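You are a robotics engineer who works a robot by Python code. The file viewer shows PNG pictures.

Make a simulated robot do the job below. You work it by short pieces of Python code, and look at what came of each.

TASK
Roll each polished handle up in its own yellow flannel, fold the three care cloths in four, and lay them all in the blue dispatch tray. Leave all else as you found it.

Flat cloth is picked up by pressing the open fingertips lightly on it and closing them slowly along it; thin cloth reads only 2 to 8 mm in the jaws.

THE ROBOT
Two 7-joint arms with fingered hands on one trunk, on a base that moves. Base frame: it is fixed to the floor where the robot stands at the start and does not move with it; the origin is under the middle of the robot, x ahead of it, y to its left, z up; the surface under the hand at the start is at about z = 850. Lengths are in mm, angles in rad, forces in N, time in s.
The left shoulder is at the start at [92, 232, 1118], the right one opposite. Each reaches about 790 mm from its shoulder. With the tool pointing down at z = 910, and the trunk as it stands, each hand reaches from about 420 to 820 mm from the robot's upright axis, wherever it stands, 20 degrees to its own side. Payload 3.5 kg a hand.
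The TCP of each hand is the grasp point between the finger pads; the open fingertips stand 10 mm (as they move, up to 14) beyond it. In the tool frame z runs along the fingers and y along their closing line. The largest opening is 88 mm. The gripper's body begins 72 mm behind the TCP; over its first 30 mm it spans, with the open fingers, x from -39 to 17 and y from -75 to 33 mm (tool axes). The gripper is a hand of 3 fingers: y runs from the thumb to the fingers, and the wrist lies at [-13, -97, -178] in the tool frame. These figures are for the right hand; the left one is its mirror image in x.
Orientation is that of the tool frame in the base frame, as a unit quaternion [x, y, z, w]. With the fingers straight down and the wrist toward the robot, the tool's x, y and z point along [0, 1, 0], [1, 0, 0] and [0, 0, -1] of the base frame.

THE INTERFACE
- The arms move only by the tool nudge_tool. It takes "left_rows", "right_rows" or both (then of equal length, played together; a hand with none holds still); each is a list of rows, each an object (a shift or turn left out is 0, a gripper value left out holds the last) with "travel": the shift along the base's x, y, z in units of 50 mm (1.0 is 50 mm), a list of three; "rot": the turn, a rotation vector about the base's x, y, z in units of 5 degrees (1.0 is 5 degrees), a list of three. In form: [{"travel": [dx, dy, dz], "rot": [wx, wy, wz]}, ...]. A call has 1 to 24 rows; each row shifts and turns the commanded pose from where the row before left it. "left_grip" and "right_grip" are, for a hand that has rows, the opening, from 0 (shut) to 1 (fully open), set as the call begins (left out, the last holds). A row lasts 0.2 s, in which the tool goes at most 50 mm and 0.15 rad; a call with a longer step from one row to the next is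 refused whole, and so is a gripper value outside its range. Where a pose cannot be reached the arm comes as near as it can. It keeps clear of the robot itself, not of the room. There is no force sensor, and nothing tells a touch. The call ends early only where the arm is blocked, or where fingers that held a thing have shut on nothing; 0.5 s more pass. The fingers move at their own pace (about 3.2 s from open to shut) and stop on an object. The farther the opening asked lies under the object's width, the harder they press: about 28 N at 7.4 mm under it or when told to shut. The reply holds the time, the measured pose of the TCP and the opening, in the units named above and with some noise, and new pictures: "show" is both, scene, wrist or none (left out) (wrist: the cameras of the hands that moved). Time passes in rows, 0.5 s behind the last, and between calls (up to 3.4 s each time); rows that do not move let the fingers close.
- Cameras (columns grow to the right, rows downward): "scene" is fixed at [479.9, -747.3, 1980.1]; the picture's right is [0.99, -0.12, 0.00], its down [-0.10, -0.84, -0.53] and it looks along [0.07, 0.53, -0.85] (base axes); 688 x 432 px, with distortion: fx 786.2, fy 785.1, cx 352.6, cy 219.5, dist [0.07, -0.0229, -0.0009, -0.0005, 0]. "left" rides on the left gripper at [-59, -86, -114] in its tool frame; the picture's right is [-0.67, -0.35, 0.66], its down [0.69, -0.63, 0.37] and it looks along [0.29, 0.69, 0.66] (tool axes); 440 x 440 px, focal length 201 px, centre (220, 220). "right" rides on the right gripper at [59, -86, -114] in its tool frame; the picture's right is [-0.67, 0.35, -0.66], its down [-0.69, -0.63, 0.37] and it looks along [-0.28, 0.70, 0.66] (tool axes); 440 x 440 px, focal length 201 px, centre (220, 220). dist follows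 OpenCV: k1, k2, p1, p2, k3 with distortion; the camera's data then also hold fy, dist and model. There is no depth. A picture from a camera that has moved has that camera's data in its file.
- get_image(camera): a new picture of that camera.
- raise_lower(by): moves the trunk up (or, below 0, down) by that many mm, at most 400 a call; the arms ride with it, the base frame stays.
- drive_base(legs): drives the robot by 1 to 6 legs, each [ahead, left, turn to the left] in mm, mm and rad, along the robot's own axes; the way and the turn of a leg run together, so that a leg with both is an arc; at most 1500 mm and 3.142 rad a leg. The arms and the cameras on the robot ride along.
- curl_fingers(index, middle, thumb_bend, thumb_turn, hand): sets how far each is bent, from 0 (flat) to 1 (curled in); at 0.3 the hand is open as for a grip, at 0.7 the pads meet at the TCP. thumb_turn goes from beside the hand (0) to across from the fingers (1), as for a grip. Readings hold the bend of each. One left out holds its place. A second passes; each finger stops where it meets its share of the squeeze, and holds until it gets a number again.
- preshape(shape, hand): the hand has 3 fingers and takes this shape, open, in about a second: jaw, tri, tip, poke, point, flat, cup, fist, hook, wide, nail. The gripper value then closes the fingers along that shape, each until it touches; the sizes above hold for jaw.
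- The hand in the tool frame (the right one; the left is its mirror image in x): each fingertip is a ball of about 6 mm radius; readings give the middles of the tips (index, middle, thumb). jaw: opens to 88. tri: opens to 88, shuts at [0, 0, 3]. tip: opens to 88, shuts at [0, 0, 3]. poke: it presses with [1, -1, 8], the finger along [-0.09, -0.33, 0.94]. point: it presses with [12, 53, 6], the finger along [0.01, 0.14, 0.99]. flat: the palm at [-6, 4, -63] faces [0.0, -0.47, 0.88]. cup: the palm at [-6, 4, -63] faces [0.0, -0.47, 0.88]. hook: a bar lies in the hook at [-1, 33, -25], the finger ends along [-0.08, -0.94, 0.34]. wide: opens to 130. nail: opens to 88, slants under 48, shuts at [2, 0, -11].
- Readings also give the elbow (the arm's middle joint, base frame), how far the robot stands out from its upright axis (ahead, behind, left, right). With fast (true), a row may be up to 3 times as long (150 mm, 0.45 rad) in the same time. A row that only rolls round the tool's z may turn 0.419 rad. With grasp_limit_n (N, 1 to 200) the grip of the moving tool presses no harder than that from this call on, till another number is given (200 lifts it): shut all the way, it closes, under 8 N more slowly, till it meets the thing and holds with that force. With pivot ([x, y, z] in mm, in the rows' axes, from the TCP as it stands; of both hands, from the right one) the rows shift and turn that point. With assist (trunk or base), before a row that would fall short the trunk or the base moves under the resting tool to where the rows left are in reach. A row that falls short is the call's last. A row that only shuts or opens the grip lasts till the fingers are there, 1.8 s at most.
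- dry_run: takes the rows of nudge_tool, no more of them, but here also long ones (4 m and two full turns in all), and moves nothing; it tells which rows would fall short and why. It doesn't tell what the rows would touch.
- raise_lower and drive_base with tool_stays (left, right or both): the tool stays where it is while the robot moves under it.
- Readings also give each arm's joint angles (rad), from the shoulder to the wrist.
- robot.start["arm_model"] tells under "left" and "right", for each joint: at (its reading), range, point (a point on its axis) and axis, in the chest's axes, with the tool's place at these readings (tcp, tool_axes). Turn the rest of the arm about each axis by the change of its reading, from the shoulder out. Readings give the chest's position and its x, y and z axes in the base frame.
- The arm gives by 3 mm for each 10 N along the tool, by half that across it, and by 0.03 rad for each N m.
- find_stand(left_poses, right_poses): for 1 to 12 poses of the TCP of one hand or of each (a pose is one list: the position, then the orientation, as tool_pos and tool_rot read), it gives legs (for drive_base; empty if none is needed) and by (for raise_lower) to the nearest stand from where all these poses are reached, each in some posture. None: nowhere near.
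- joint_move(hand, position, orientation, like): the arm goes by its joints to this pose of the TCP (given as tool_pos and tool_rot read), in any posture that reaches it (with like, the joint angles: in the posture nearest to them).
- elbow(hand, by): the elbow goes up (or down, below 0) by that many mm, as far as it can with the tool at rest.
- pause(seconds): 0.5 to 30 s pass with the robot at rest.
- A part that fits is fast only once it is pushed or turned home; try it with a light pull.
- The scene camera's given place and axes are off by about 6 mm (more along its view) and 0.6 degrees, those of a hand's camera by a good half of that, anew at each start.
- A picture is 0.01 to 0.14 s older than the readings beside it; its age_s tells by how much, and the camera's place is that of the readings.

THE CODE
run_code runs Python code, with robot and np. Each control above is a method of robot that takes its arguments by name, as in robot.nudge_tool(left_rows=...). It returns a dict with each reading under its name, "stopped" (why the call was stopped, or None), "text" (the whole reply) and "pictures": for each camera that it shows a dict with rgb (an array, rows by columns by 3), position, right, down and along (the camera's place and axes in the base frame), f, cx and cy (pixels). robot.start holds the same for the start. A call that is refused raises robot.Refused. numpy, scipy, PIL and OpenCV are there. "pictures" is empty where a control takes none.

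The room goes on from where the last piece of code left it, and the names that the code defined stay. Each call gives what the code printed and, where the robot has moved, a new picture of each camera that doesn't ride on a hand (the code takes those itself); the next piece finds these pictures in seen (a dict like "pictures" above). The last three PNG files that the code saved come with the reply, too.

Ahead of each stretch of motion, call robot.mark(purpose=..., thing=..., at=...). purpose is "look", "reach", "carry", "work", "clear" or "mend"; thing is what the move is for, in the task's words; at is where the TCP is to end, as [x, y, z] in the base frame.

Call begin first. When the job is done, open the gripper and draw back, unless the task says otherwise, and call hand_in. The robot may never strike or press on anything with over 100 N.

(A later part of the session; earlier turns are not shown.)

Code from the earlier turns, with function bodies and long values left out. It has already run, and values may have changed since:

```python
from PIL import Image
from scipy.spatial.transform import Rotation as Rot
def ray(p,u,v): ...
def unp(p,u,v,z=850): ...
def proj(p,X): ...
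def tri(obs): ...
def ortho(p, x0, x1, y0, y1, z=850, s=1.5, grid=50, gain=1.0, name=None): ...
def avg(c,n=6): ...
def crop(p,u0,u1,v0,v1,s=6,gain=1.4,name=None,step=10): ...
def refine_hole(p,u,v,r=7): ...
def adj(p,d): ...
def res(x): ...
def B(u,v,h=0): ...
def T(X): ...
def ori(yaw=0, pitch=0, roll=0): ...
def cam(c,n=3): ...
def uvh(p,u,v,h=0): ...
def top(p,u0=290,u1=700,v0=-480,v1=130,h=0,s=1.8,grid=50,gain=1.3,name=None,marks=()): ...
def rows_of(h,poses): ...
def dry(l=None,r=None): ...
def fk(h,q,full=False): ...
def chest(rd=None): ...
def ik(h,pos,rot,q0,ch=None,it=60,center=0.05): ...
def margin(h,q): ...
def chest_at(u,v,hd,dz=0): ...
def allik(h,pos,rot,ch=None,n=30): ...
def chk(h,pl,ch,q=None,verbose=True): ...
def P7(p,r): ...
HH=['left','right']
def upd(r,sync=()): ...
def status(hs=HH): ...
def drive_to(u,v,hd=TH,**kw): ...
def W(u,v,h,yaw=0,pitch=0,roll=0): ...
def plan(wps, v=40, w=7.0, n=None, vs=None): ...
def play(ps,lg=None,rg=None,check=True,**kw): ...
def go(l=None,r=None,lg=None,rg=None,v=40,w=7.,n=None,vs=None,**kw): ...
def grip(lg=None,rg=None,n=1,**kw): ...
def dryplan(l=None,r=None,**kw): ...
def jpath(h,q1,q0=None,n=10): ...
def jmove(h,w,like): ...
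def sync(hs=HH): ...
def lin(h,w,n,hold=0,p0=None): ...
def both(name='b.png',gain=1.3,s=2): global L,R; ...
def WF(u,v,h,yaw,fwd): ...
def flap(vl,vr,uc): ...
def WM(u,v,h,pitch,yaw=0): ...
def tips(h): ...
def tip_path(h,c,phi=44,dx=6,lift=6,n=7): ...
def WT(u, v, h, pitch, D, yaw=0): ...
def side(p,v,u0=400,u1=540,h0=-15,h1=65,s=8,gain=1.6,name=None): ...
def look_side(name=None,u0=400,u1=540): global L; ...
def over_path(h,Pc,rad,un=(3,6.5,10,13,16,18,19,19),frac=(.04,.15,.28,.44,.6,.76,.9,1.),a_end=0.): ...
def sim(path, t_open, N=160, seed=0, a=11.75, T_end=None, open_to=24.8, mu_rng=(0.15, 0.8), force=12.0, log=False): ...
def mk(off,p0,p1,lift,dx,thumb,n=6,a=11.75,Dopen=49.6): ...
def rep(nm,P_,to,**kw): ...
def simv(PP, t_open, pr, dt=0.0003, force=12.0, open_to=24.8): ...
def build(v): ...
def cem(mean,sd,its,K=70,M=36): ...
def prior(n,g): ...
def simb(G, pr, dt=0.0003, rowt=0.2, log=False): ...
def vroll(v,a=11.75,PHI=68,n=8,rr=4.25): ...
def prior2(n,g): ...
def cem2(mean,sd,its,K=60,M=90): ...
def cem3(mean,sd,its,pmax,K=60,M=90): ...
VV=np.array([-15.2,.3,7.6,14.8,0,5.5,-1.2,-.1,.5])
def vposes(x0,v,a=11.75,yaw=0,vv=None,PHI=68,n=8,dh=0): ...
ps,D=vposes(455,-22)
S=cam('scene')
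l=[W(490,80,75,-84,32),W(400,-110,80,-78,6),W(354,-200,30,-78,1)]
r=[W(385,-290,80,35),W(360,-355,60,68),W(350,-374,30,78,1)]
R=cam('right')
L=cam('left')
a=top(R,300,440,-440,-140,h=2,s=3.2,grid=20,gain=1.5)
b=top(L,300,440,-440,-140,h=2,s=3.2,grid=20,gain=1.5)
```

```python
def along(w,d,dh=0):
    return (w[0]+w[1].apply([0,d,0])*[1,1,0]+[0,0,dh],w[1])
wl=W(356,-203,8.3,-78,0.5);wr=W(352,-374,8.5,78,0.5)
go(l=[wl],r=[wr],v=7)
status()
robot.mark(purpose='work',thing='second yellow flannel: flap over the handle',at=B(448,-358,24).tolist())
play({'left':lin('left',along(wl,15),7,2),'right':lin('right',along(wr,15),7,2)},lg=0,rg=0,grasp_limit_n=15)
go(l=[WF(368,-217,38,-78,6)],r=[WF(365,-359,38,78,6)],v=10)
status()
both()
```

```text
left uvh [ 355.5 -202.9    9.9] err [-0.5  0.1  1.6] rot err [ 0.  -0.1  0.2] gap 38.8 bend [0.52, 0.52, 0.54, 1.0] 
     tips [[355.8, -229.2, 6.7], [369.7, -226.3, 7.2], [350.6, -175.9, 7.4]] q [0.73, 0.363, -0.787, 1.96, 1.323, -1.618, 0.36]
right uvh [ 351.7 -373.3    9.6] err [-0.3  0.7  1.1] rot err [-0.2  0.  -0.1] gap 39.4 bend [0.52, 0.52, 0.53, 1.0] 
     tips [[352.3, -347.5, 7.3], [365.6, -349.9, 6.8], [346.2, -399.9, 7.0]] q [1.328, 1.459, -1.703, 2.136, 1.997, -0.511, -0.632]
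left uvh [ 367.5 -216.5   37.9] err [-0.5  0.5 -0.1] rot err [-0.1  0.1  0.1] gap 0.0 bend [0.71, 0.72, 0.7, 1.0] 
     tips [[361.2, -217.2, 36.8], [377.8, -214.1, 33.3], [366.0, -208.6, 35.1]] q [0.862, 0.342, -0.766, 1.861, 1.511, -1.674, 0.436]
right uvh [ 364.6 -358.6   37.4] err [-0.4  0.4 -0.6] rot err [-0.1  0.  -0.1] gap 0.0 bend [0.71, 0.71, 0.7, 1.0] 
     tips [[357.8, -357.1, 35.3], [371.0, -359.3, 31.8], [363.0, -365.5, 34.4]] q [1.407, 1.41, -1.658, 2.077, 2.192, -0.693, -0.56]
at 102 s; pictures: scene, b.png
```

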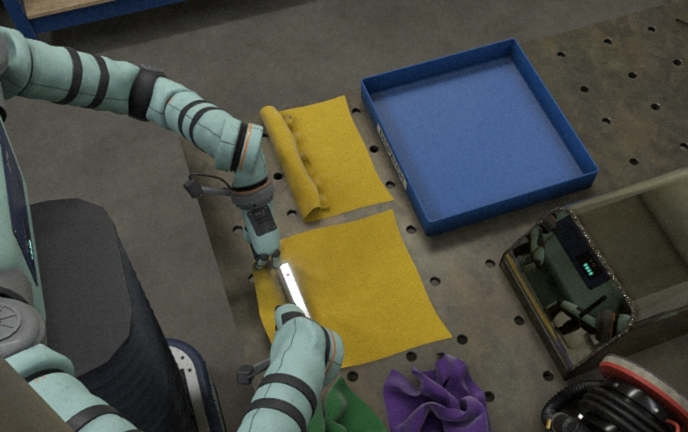

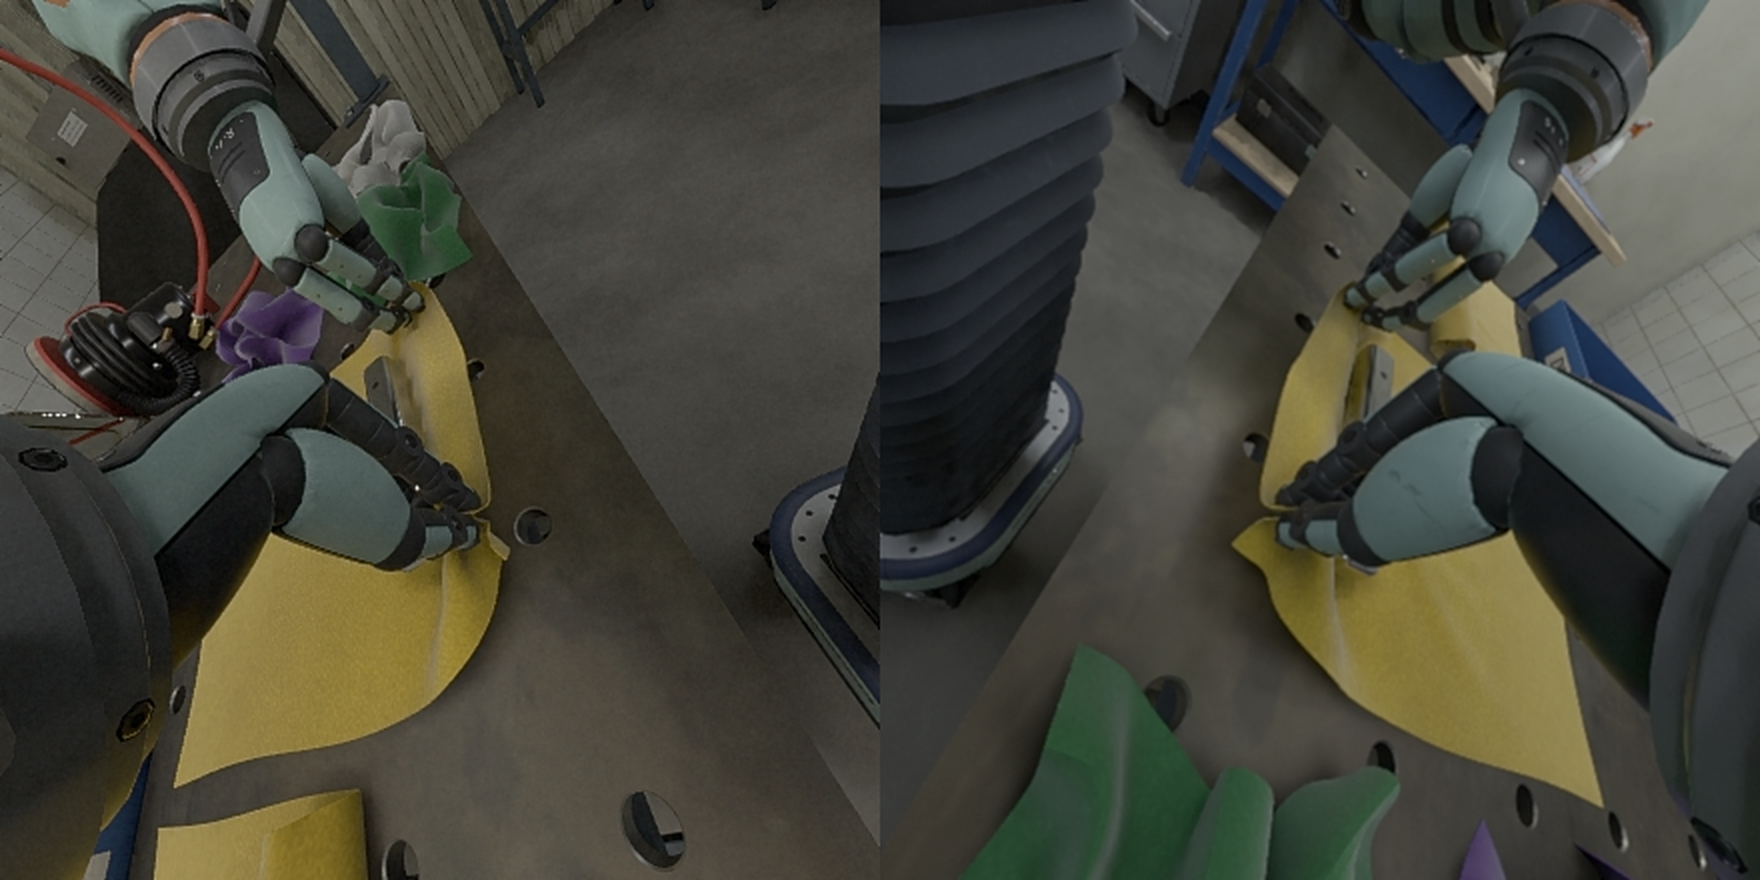

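```python
uc=404
pts=[(uc-26,52,15,78),(uc-4,56,26,76),(uc+18,46,34,72),(uc+33,32,36,70),(uc+42,23,36,70)]
go(l=[WF(u,-216,h,-y,a) for u,h,a,y in pts],r=[WF(u,-360,h,y,a) for u,h,a,y in pts],vs=[12,12,12,10,6],w=5)
status()
both()
S=cam('scene');top(S,340,640,-460,-130,h=15,s=3,grid=20,name='a.png');
```

```text
left uvh [ 445.4 -215.9   23.7] err [-0.6  0.1  0.7] rot err [ 0.1 -0.   0. ] gap 0.0 bend [0.71, 0.71, 0.7, 1.0] 
     tips [[439.6, -217.5, 25.7], [451.7, -212.1, 14.8], [441.9, -208.3, 22.7]] q [1.122, 0.208, -0.693, 1.049, 2.005, -1.792, 0.326]
right uvh [ 445.7 -359.8   22.9] err [-0.3  0.2 -0.1] rot err [0.1 0.2 0.2] gap 0.0 bend [0.71, 0.71, 0.7, 1.0] 
     tips [[439.0, -357.4, 24.3], [448.4, -360.3, 14.1], [442.0, -366.4, 21.6]] q [1.299, 0.976, -1.421, 1.271, 2.738, -1.504, -0.281]
at 105 s; pictures: scene, b.png, a.png
```

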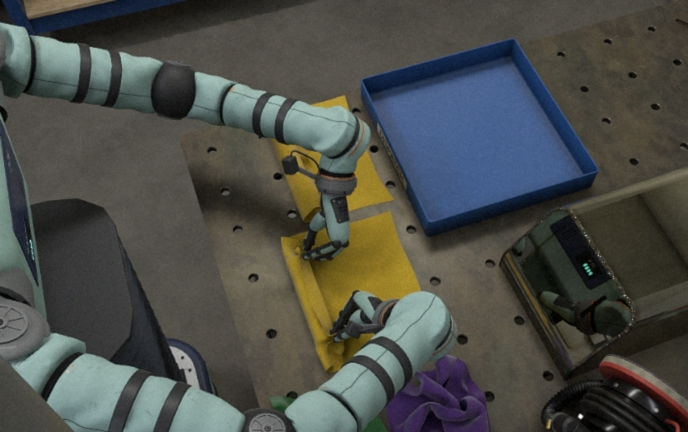

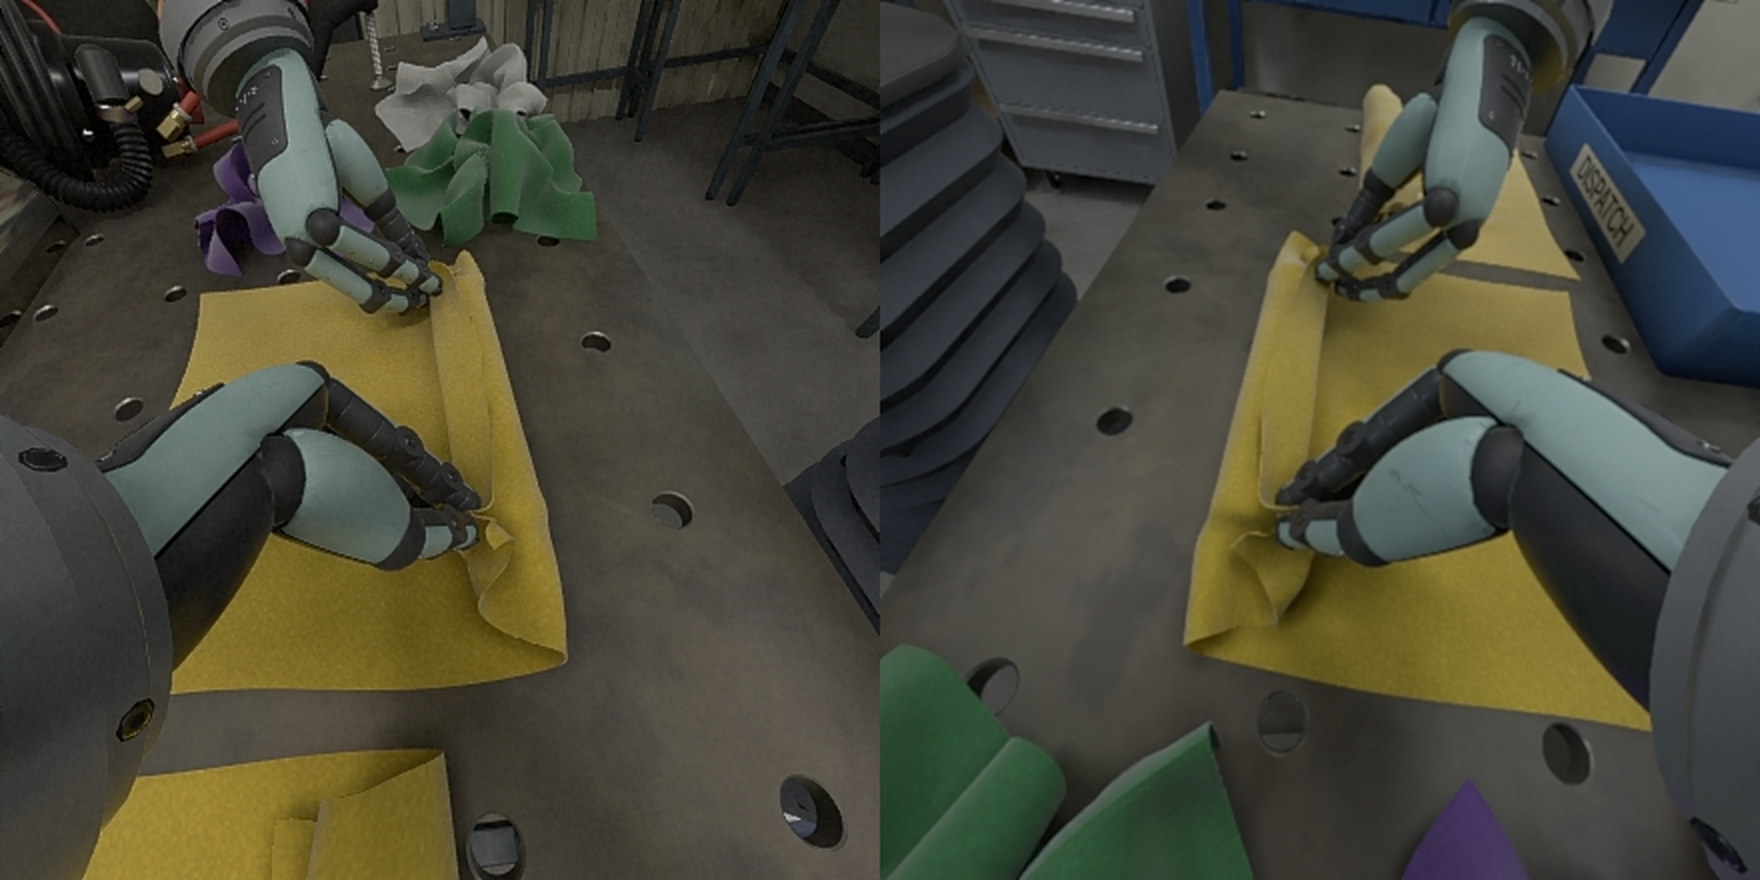

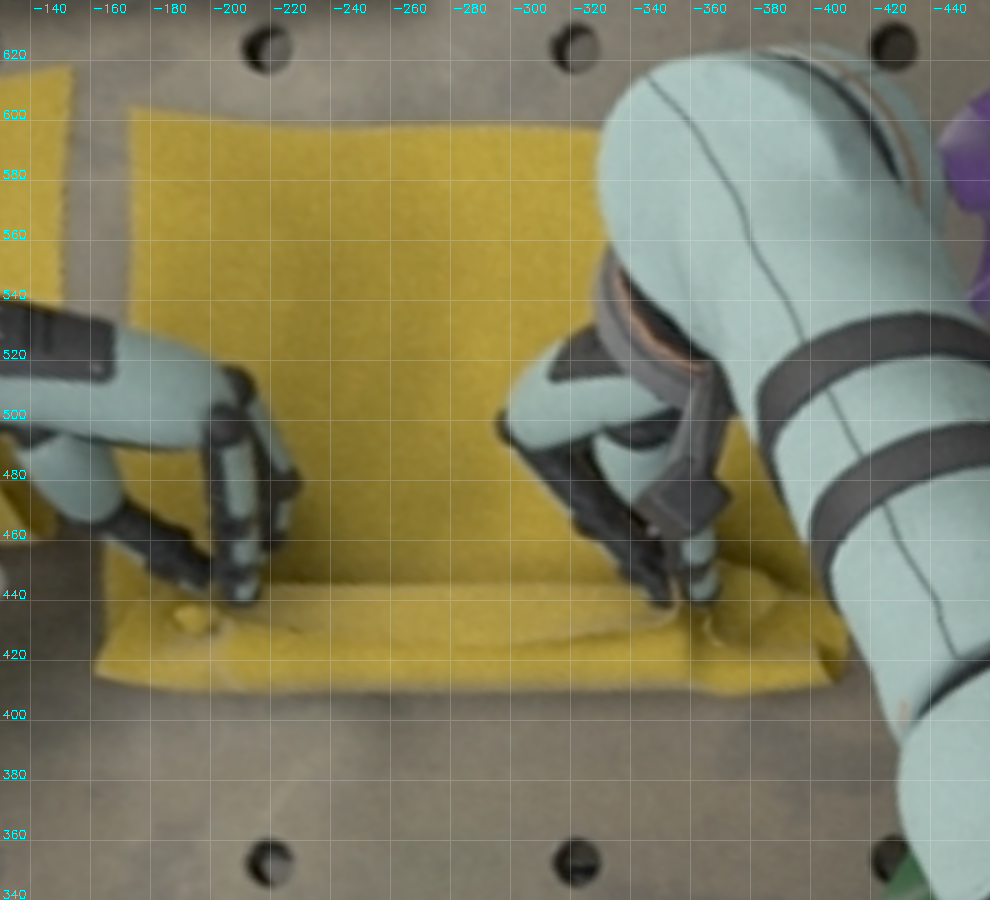

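```python
robot.mark(purpose='clear',thing='second yellow flannel',at=B(458,-360,48).tolist())
go(l=[WF(451,-216,22,-70,36)],r=[WF(451,-360,22,70,36)],lg=28,rg=28,n=4)
pl,D=vposes(476,-22,dh=1.5);pr_,D=vposes(421,-286)
robot.mark(purpose='reach',thing='handles in the yellow flannels',at=pr_[0][0].tolist())
go(l=[WF(460,-214,46,-66,30),WF(462,-130,75,-35,0),WM(466,-40,52,26,-6),WM(469,-22,40,32.5)],
   r=[WF(460,-358,46,66,30),WF(440,-325,70,35,0),WM(416,-292,52,26,6),WM(414,-286,39,32.5)],lg=D-12.7,rg=D-12.7,vs=[12,35,35,12],w=7.5)
status()
both()
S=cam('scene');top(S,340,650,-460,130,h=20,s=2.4,grid=20,name='a.png');
```

```text
left uvh [466.6 -20.9  42.5] err [-0.8  1.1 -0. ] rot err [-0.1 -0.1 -0.1] gap 14.3 bend [0.64, 0.64, 0.64, 1.0] 
     tips [[479.2, -26.2, 46.5], [479.6, -12.2, 46.4], [456.8, -20.6, 32.5]] q [0.457, 0.67, -0.791, 2.218, 0.089, -1.564, 1.62]
right uvh [ 412.5 -286.5   41. ] err [ 0.1 -0.5 -0.5] rot err [0.3 0.2 0.1] gap 13.0 bend [0.63, 0.63, 0.64, 1.0] 
     tips [[425.5, -281.7, 44.6], [425.2, -295.9, 44.3], [402.3, -285.9, 31.5]] q [0.771, 0.88, -1.278, 2.367, 0.244, -1.918, 2.183]
at 111 s; pictures: scene, b.png, a.png
```

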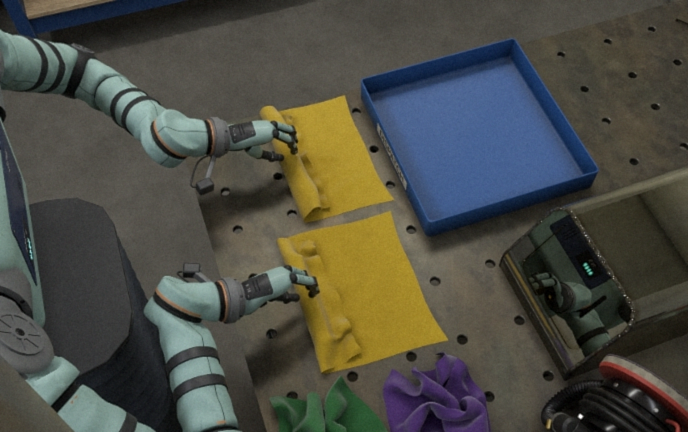

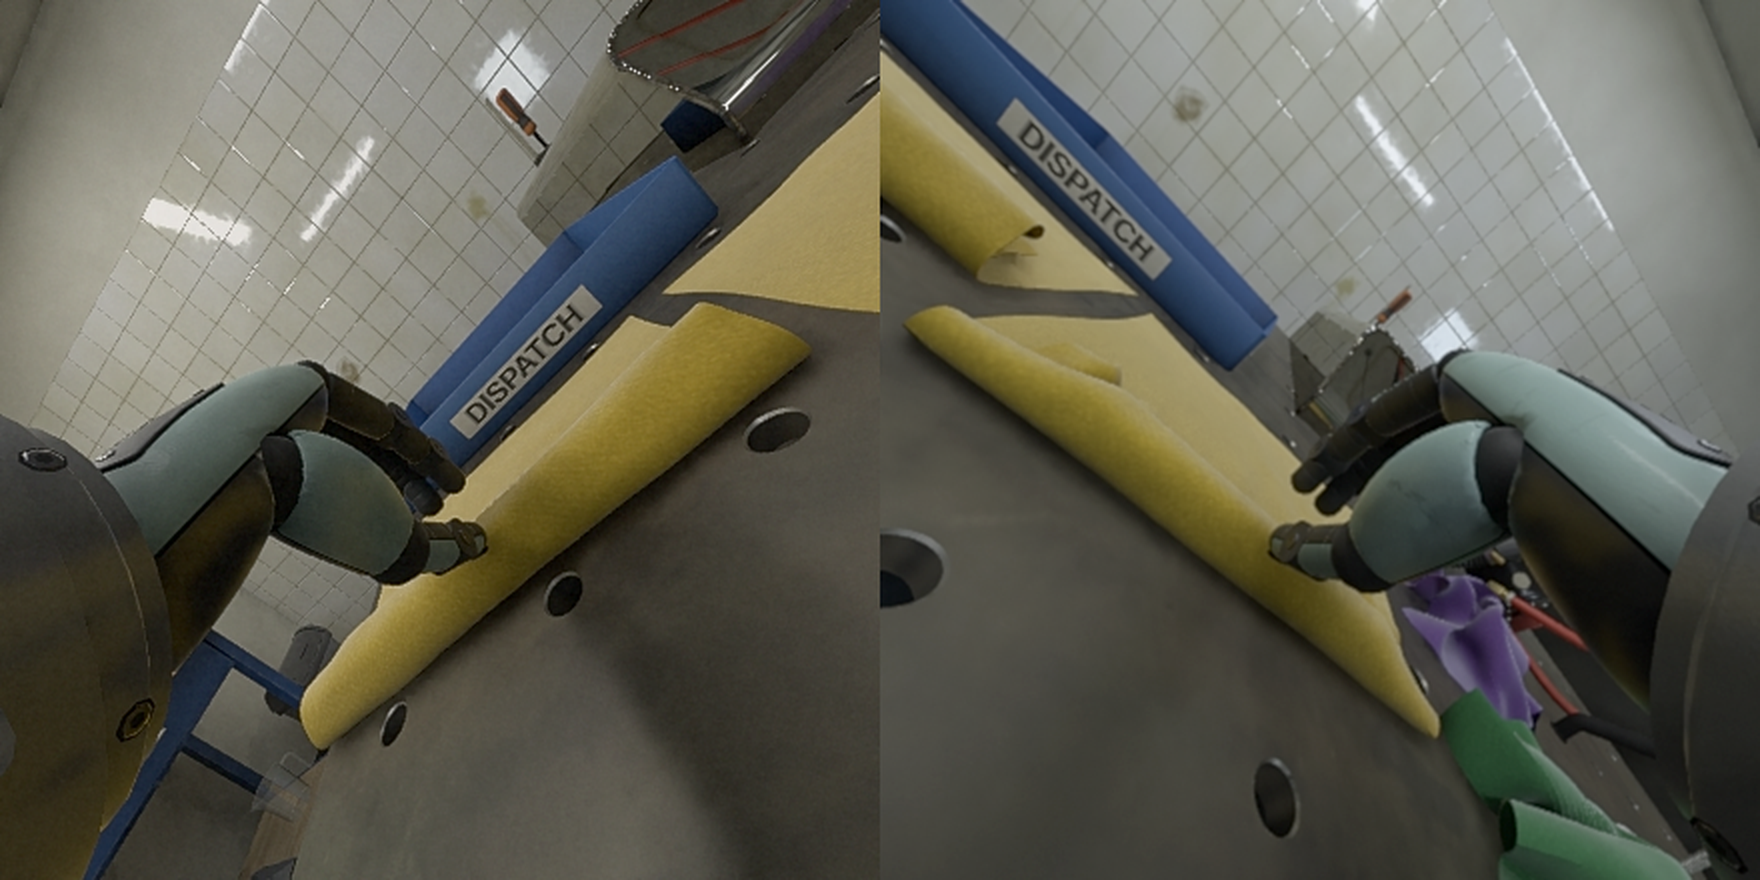

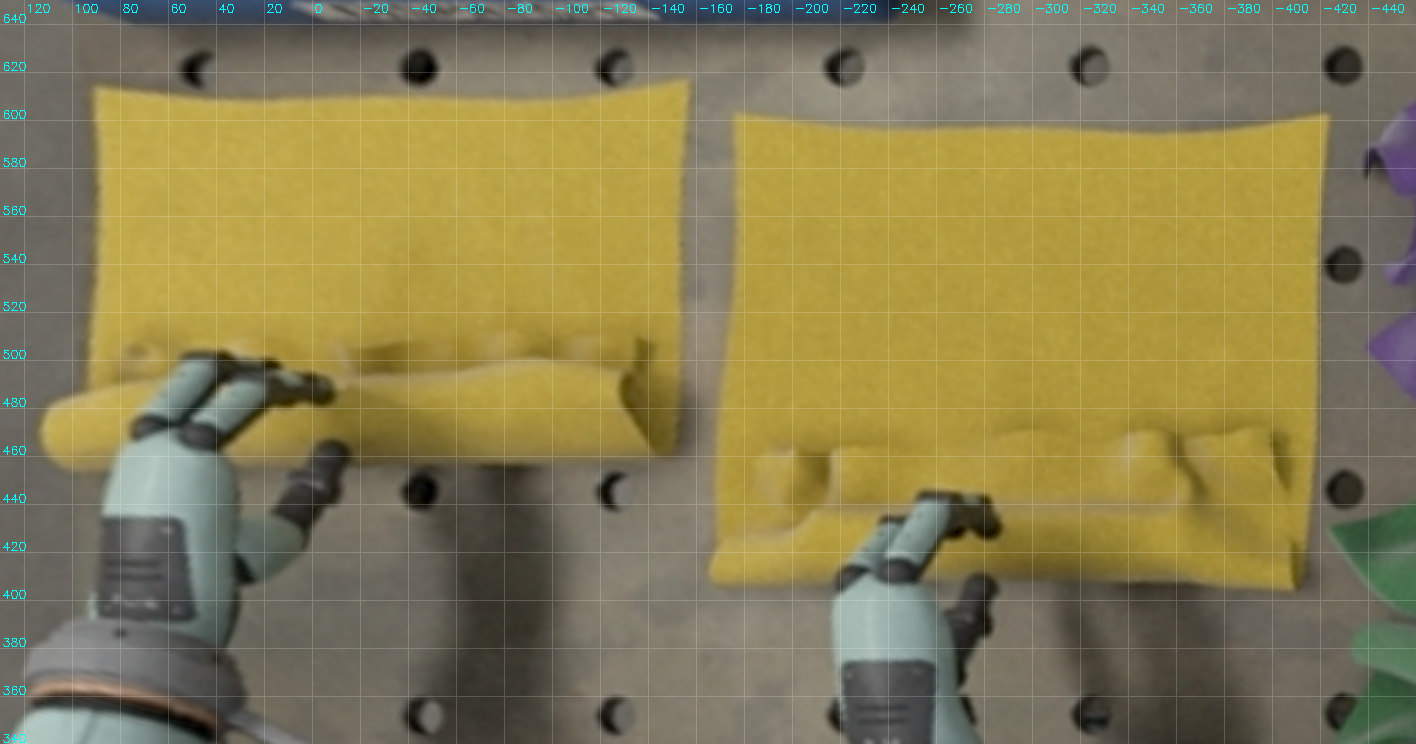

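```python
def stroke(xl=None,xr=None,al=11.75,ar=11.75,dhl=0,dhr=0,vl=-22,vr=-286,yl=0,yr=0,PHI=72,n=9):
    ps={}
    if xl: ps['left']=vposes(xl,vl,al,yl,PHI=PHI,n=n,dh=dhl)[0]
    if xr: ps['right']=vposes(xr,vr,ar,yr,PHI=PHI,n=n,dh=dhr)[0]
    return ps
def do_stroke(ps,**kw):
    a=plan({h:p[:3] for h,p in ps.items()},vs=[9,6,4],w=7.5)
    return play({h:a[h]+ps[h][3:-1] for h in ps},**kw)
def back(ps_prev,ps_next,**kw):
    w={}
    for h in ps_next:
        n0=ps_next[h][0];up=ps_prev[h][-1]
        mid=((up[0]+n0[0])/2+[0,0,9],Rot.concatenate([up[1],n0[1]]).mean())
        w[h]=[up,mid,(n0[0]+[0,0,6],n0[1])]
    return w
def rview(name='a.png',u0=380,u1=660):
    global S
    S=cam('scene');return top(S,u0,u1,-460,130,h=18,s=2.6,grid=20,name=name)
s1=stroke(476,422,dhl=1.2)
robot.mark(purpose='work',thing='roll the handles up in the yellow flannels',at=s1['right'][-2][0].tolist())
do_stroke(s1);status();both('c.png')
s2=stroke(500,445,al=12.5,dhl=1,dhr=1.2)
play(plan(back(s1,s2),v=12,w=7.5));rview();both()
```

```text
left uvh [506.6 -21.6  22.7] err [-0.5  0.4 -1. ] rot err [ 0.3  0.1 -0.1] gap 14.4 bend [0.65, 0.64, 0.64, 1.0] 
     tips [[514.3, -26.8, 11.9], [514.4, -12.8, 11.5], [495.1, -20.9, 28.3]] q [1.028, 0.417, -0.511, 1.251, 1.74, -2.424, 1.566]
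right uvh [ 454.1 -286.    23.4] err [ 1.  -0.   0.9] rot err [0.4 0.3 0.1] gap 14.6 bend [0.63, 0.63, 0.64, 1.0] 
     tips [[462.1, -280.9, 13.2], [462.6, -294.9, 12.0], [441.6, -285.3, 29.9]] q [1.222, 0.747, -1.096, 1.536, 1.953, -1.904, 1.592]
at 118 s; pictures: scene, c.png, a.png, b.png
```

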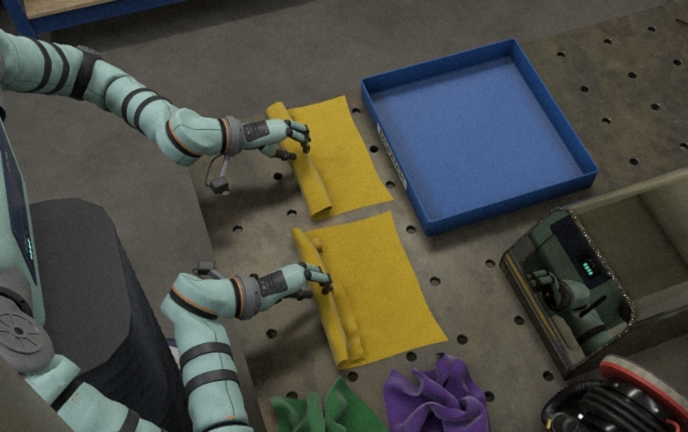

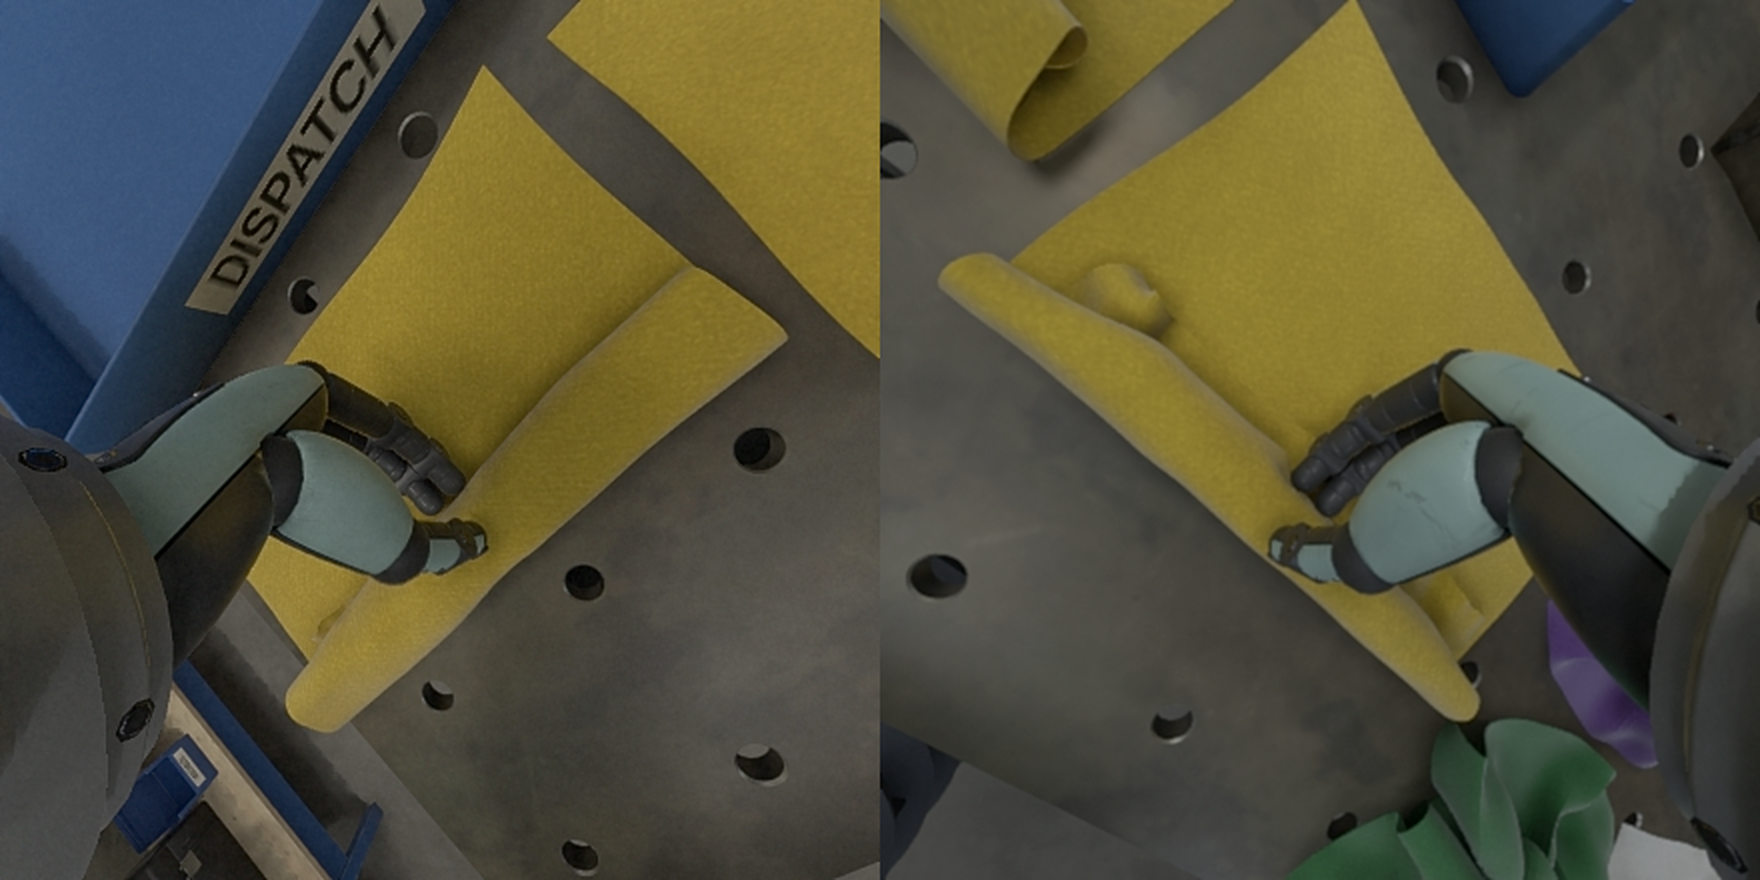

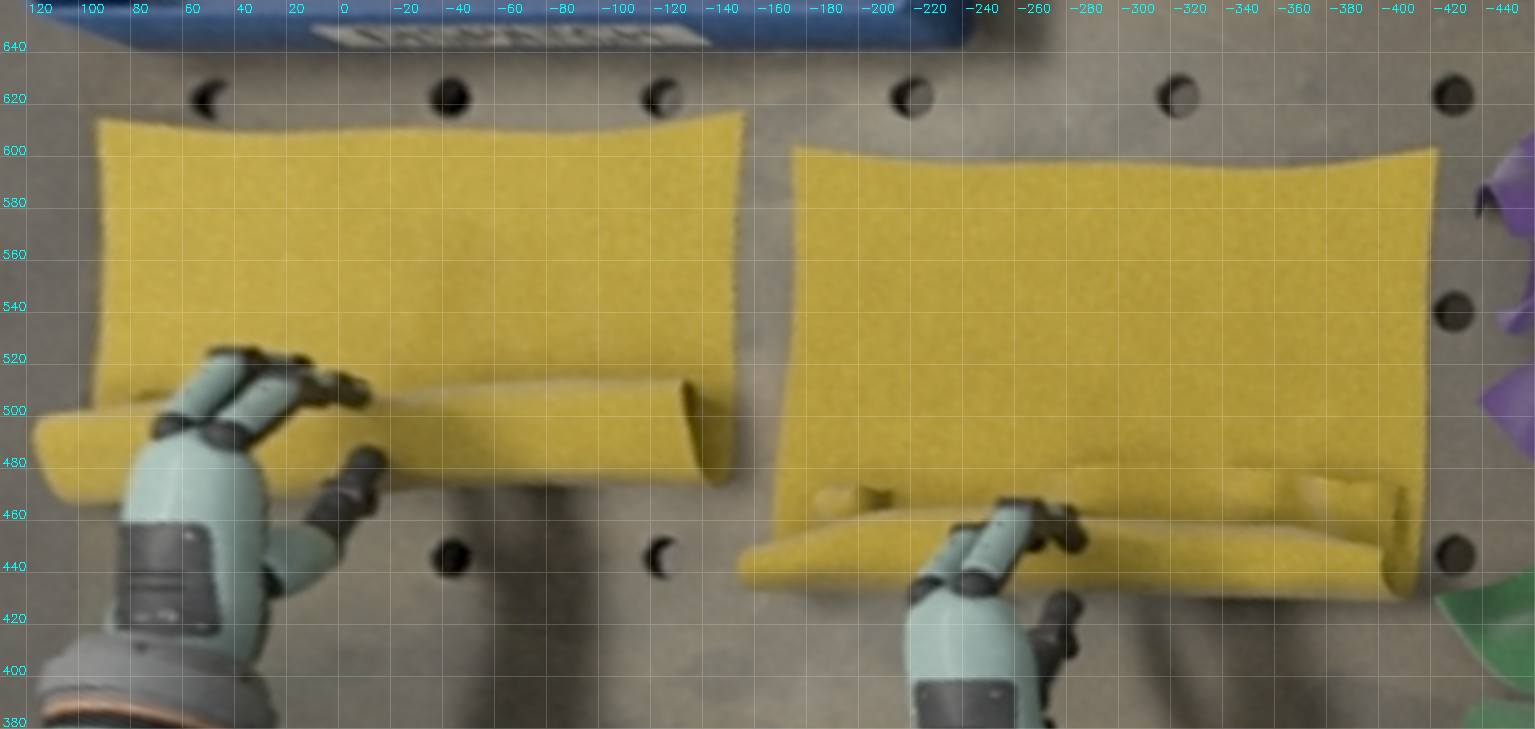

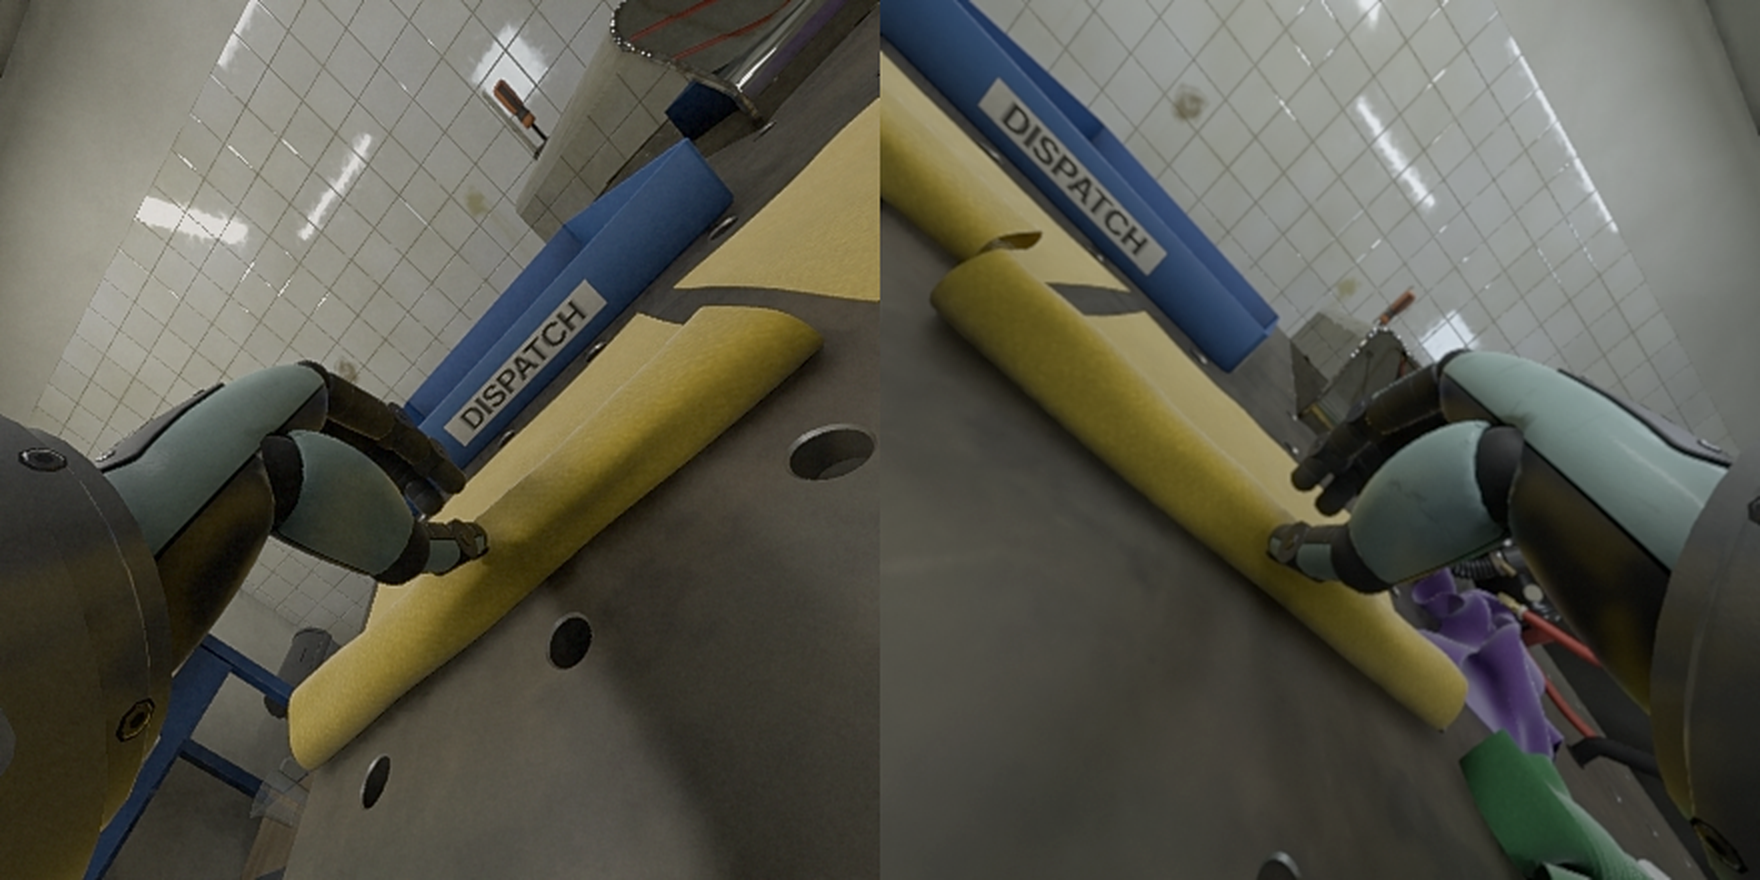

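```python
status()
s2=stroke(498,445,al=12.3,ar=11.75,dhl=0.3,dhr=1.2)
play(plan({h:[(s2[h][0][0]+[0,0,1],s2[h][0][1])] for h in HH},v=6))
status()
both()
```

```text
left uvh [488.6 -22.3  38.8] err [-0.8 -0.3 -0.2] rot err [0.3 0.  0.1] gap 14.4 bend [0.64, 0.64, 0.64, 1.0] 
     tips [[501.2, -27.6, 42.8], [501.6, -13.6, 42.7], [477.6, -22.8, 28.4]] q [0.49, 0.644, -0.77, 2.138, 0.094, -1.513, 1.583]
right uvh [ 434.4 -286.6   37.4] err [-0.2 -0.6 -0.6] rot err [ 0.1 -0.1  0.3] gap 14.9 bend [0.63, 0.63, 0.63, 1.0] 
     tips [[446.6, -281.5, 41.9], [447.9, -295.5, 42.0], [423.0, -287.2, 27.8]] q [0.81, 0.881, -1.274, 2.297, 0.243, -1.84, 2.164]
left uvh [486.8 -21.4  32.9] err [-0.7  0.6 -0.1] rot err [0.2 0.1 0.1] gap 14.4 bend [0.64, 0.64, 0.64, 1.0] 
     tips [[499.4, -26.7, 36.9], [499.8, -12.7, 36.8], [475.7, -21.9, 22.5]] q [0.48, 0.648, -0.775, 2.135, 0.079, -1.499, 1.588]
right uvh [ 434.7 -286.7   32.6] err [ 0.1 -0.7 -0.4] rot err [ 0.1 -0.1  0.3] gap 14.9 bend [0.63, 0.63, 0.63, 1.0] 
     tips [[446.9, -281.7, 37.1], [448.1, -295.7, 37.2], [423.2, -287.4, 23.0]] q [0.824, 0.883, -1.297, 2.288, 0.237, -1.836, 2.183]
at 119 s; pictures: scene, b.png
```

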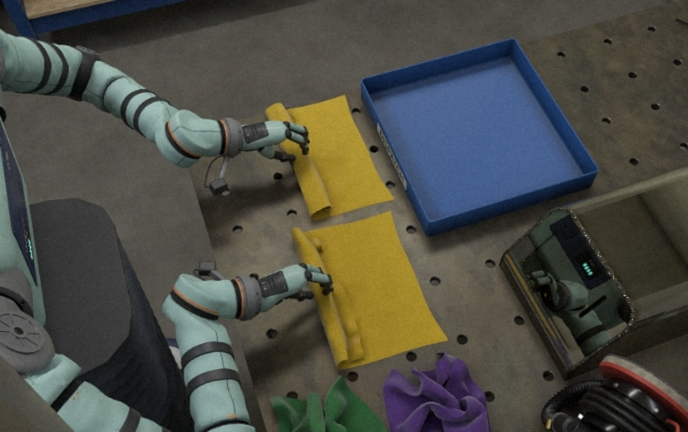

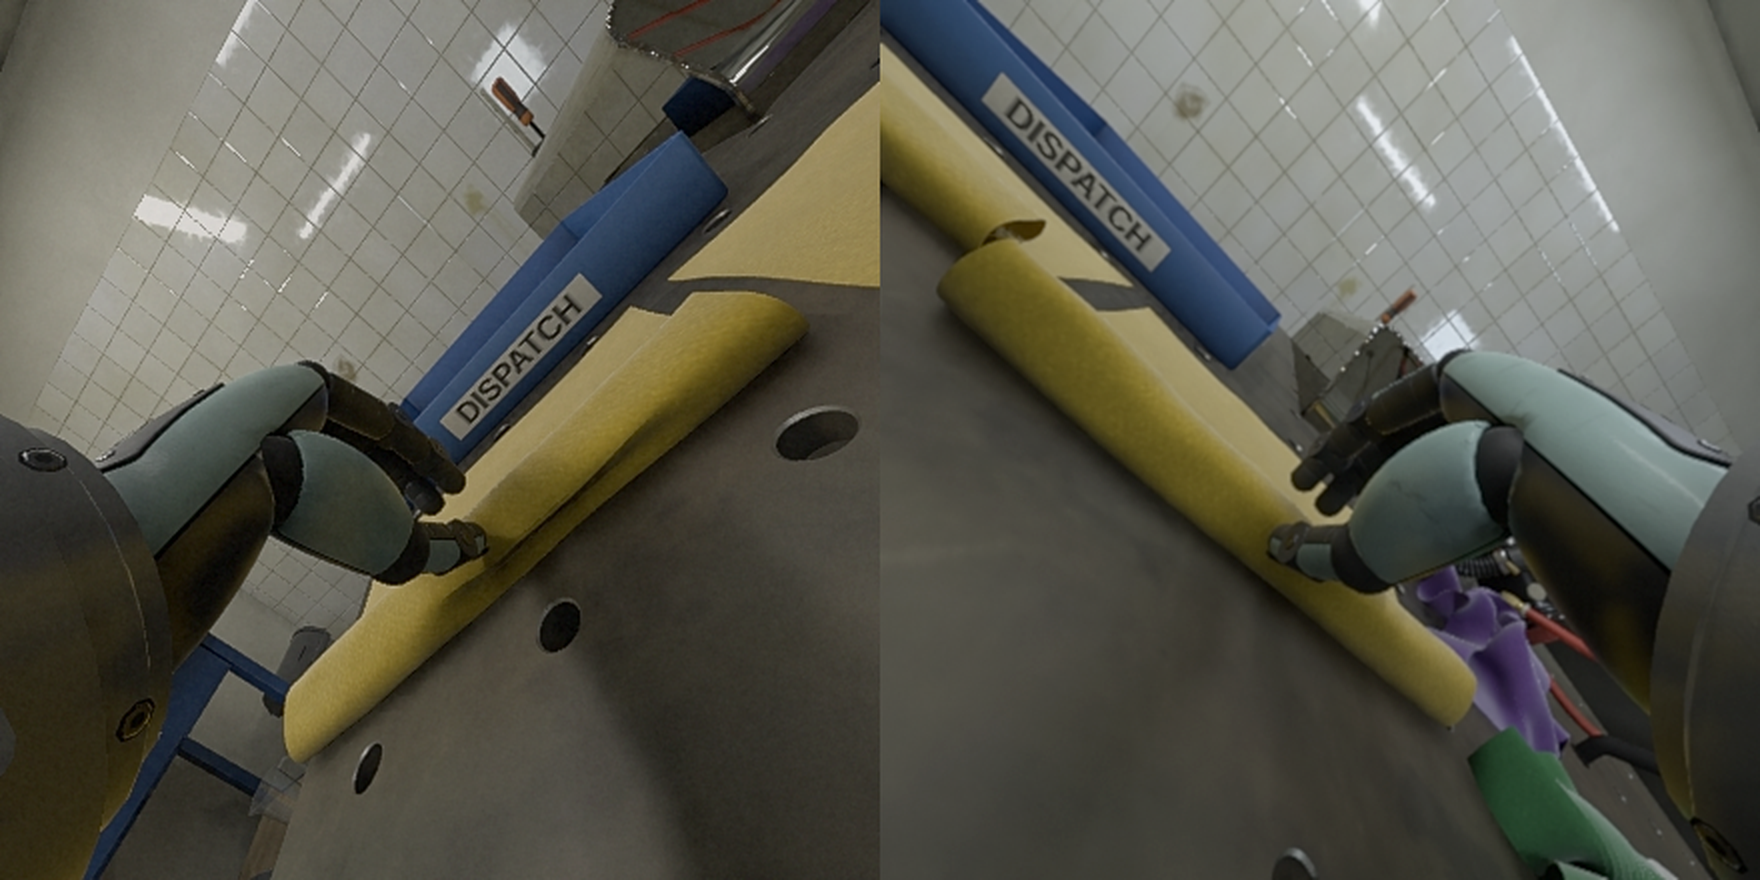

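```python
s2=stroke(497,445,al=12.3,ar=11.75,dhl=0,dhr=1.0)
robot.mark(purpose='work',thing='roll the handles up in the yellow flannels',at=s2['right'][-2][0].tolist())
a=plan({h:p[1:3] for h,p in s2.items()},vs=[6,4])
play({h:a[h]+s2[h][3:-1] for h in s2});status();both('c.png')
s3=stroke(521,468,al=12.8,ar=12.3,dhl=0.3,dhr=0.5)
play(plan(back(s2,s3),v=12,w=7.5));rview();both()
```

```text
left uvh [529.2 -21.8  24.8] err [0.2 0.2 1.6] rot err [-0.   0.1 -0.2] gap 14.6 bend [0.61, 0.63, 0.63, 1.0] 
     tips [[538.4, -26.2, 12.2], [537.0, -13.1, 13.6], [514.1, -20.6, 32.6]] q [1.096, 0.382, -0.496, 1.094, 1.656, -2.34, 1.429]
right uvh [ 476.4 -286.    23.1] err [ 0.3 -0.  -0.4] rot err [ 0.2  0.2 -0.4] gap 14.2 bend [0.65, 0.64, 0.64, 1.0] 
     tips [[483.3, -280.3, 13.1], [484.8, -295.1, 11.7], [468.2, -284.8, 28.8]] q [1.267, 0.709, -1.124, 1.408, 1.958, -1.874, 1.513]
at 125 s; pictures: scene, c.png, a.png, b.png
```

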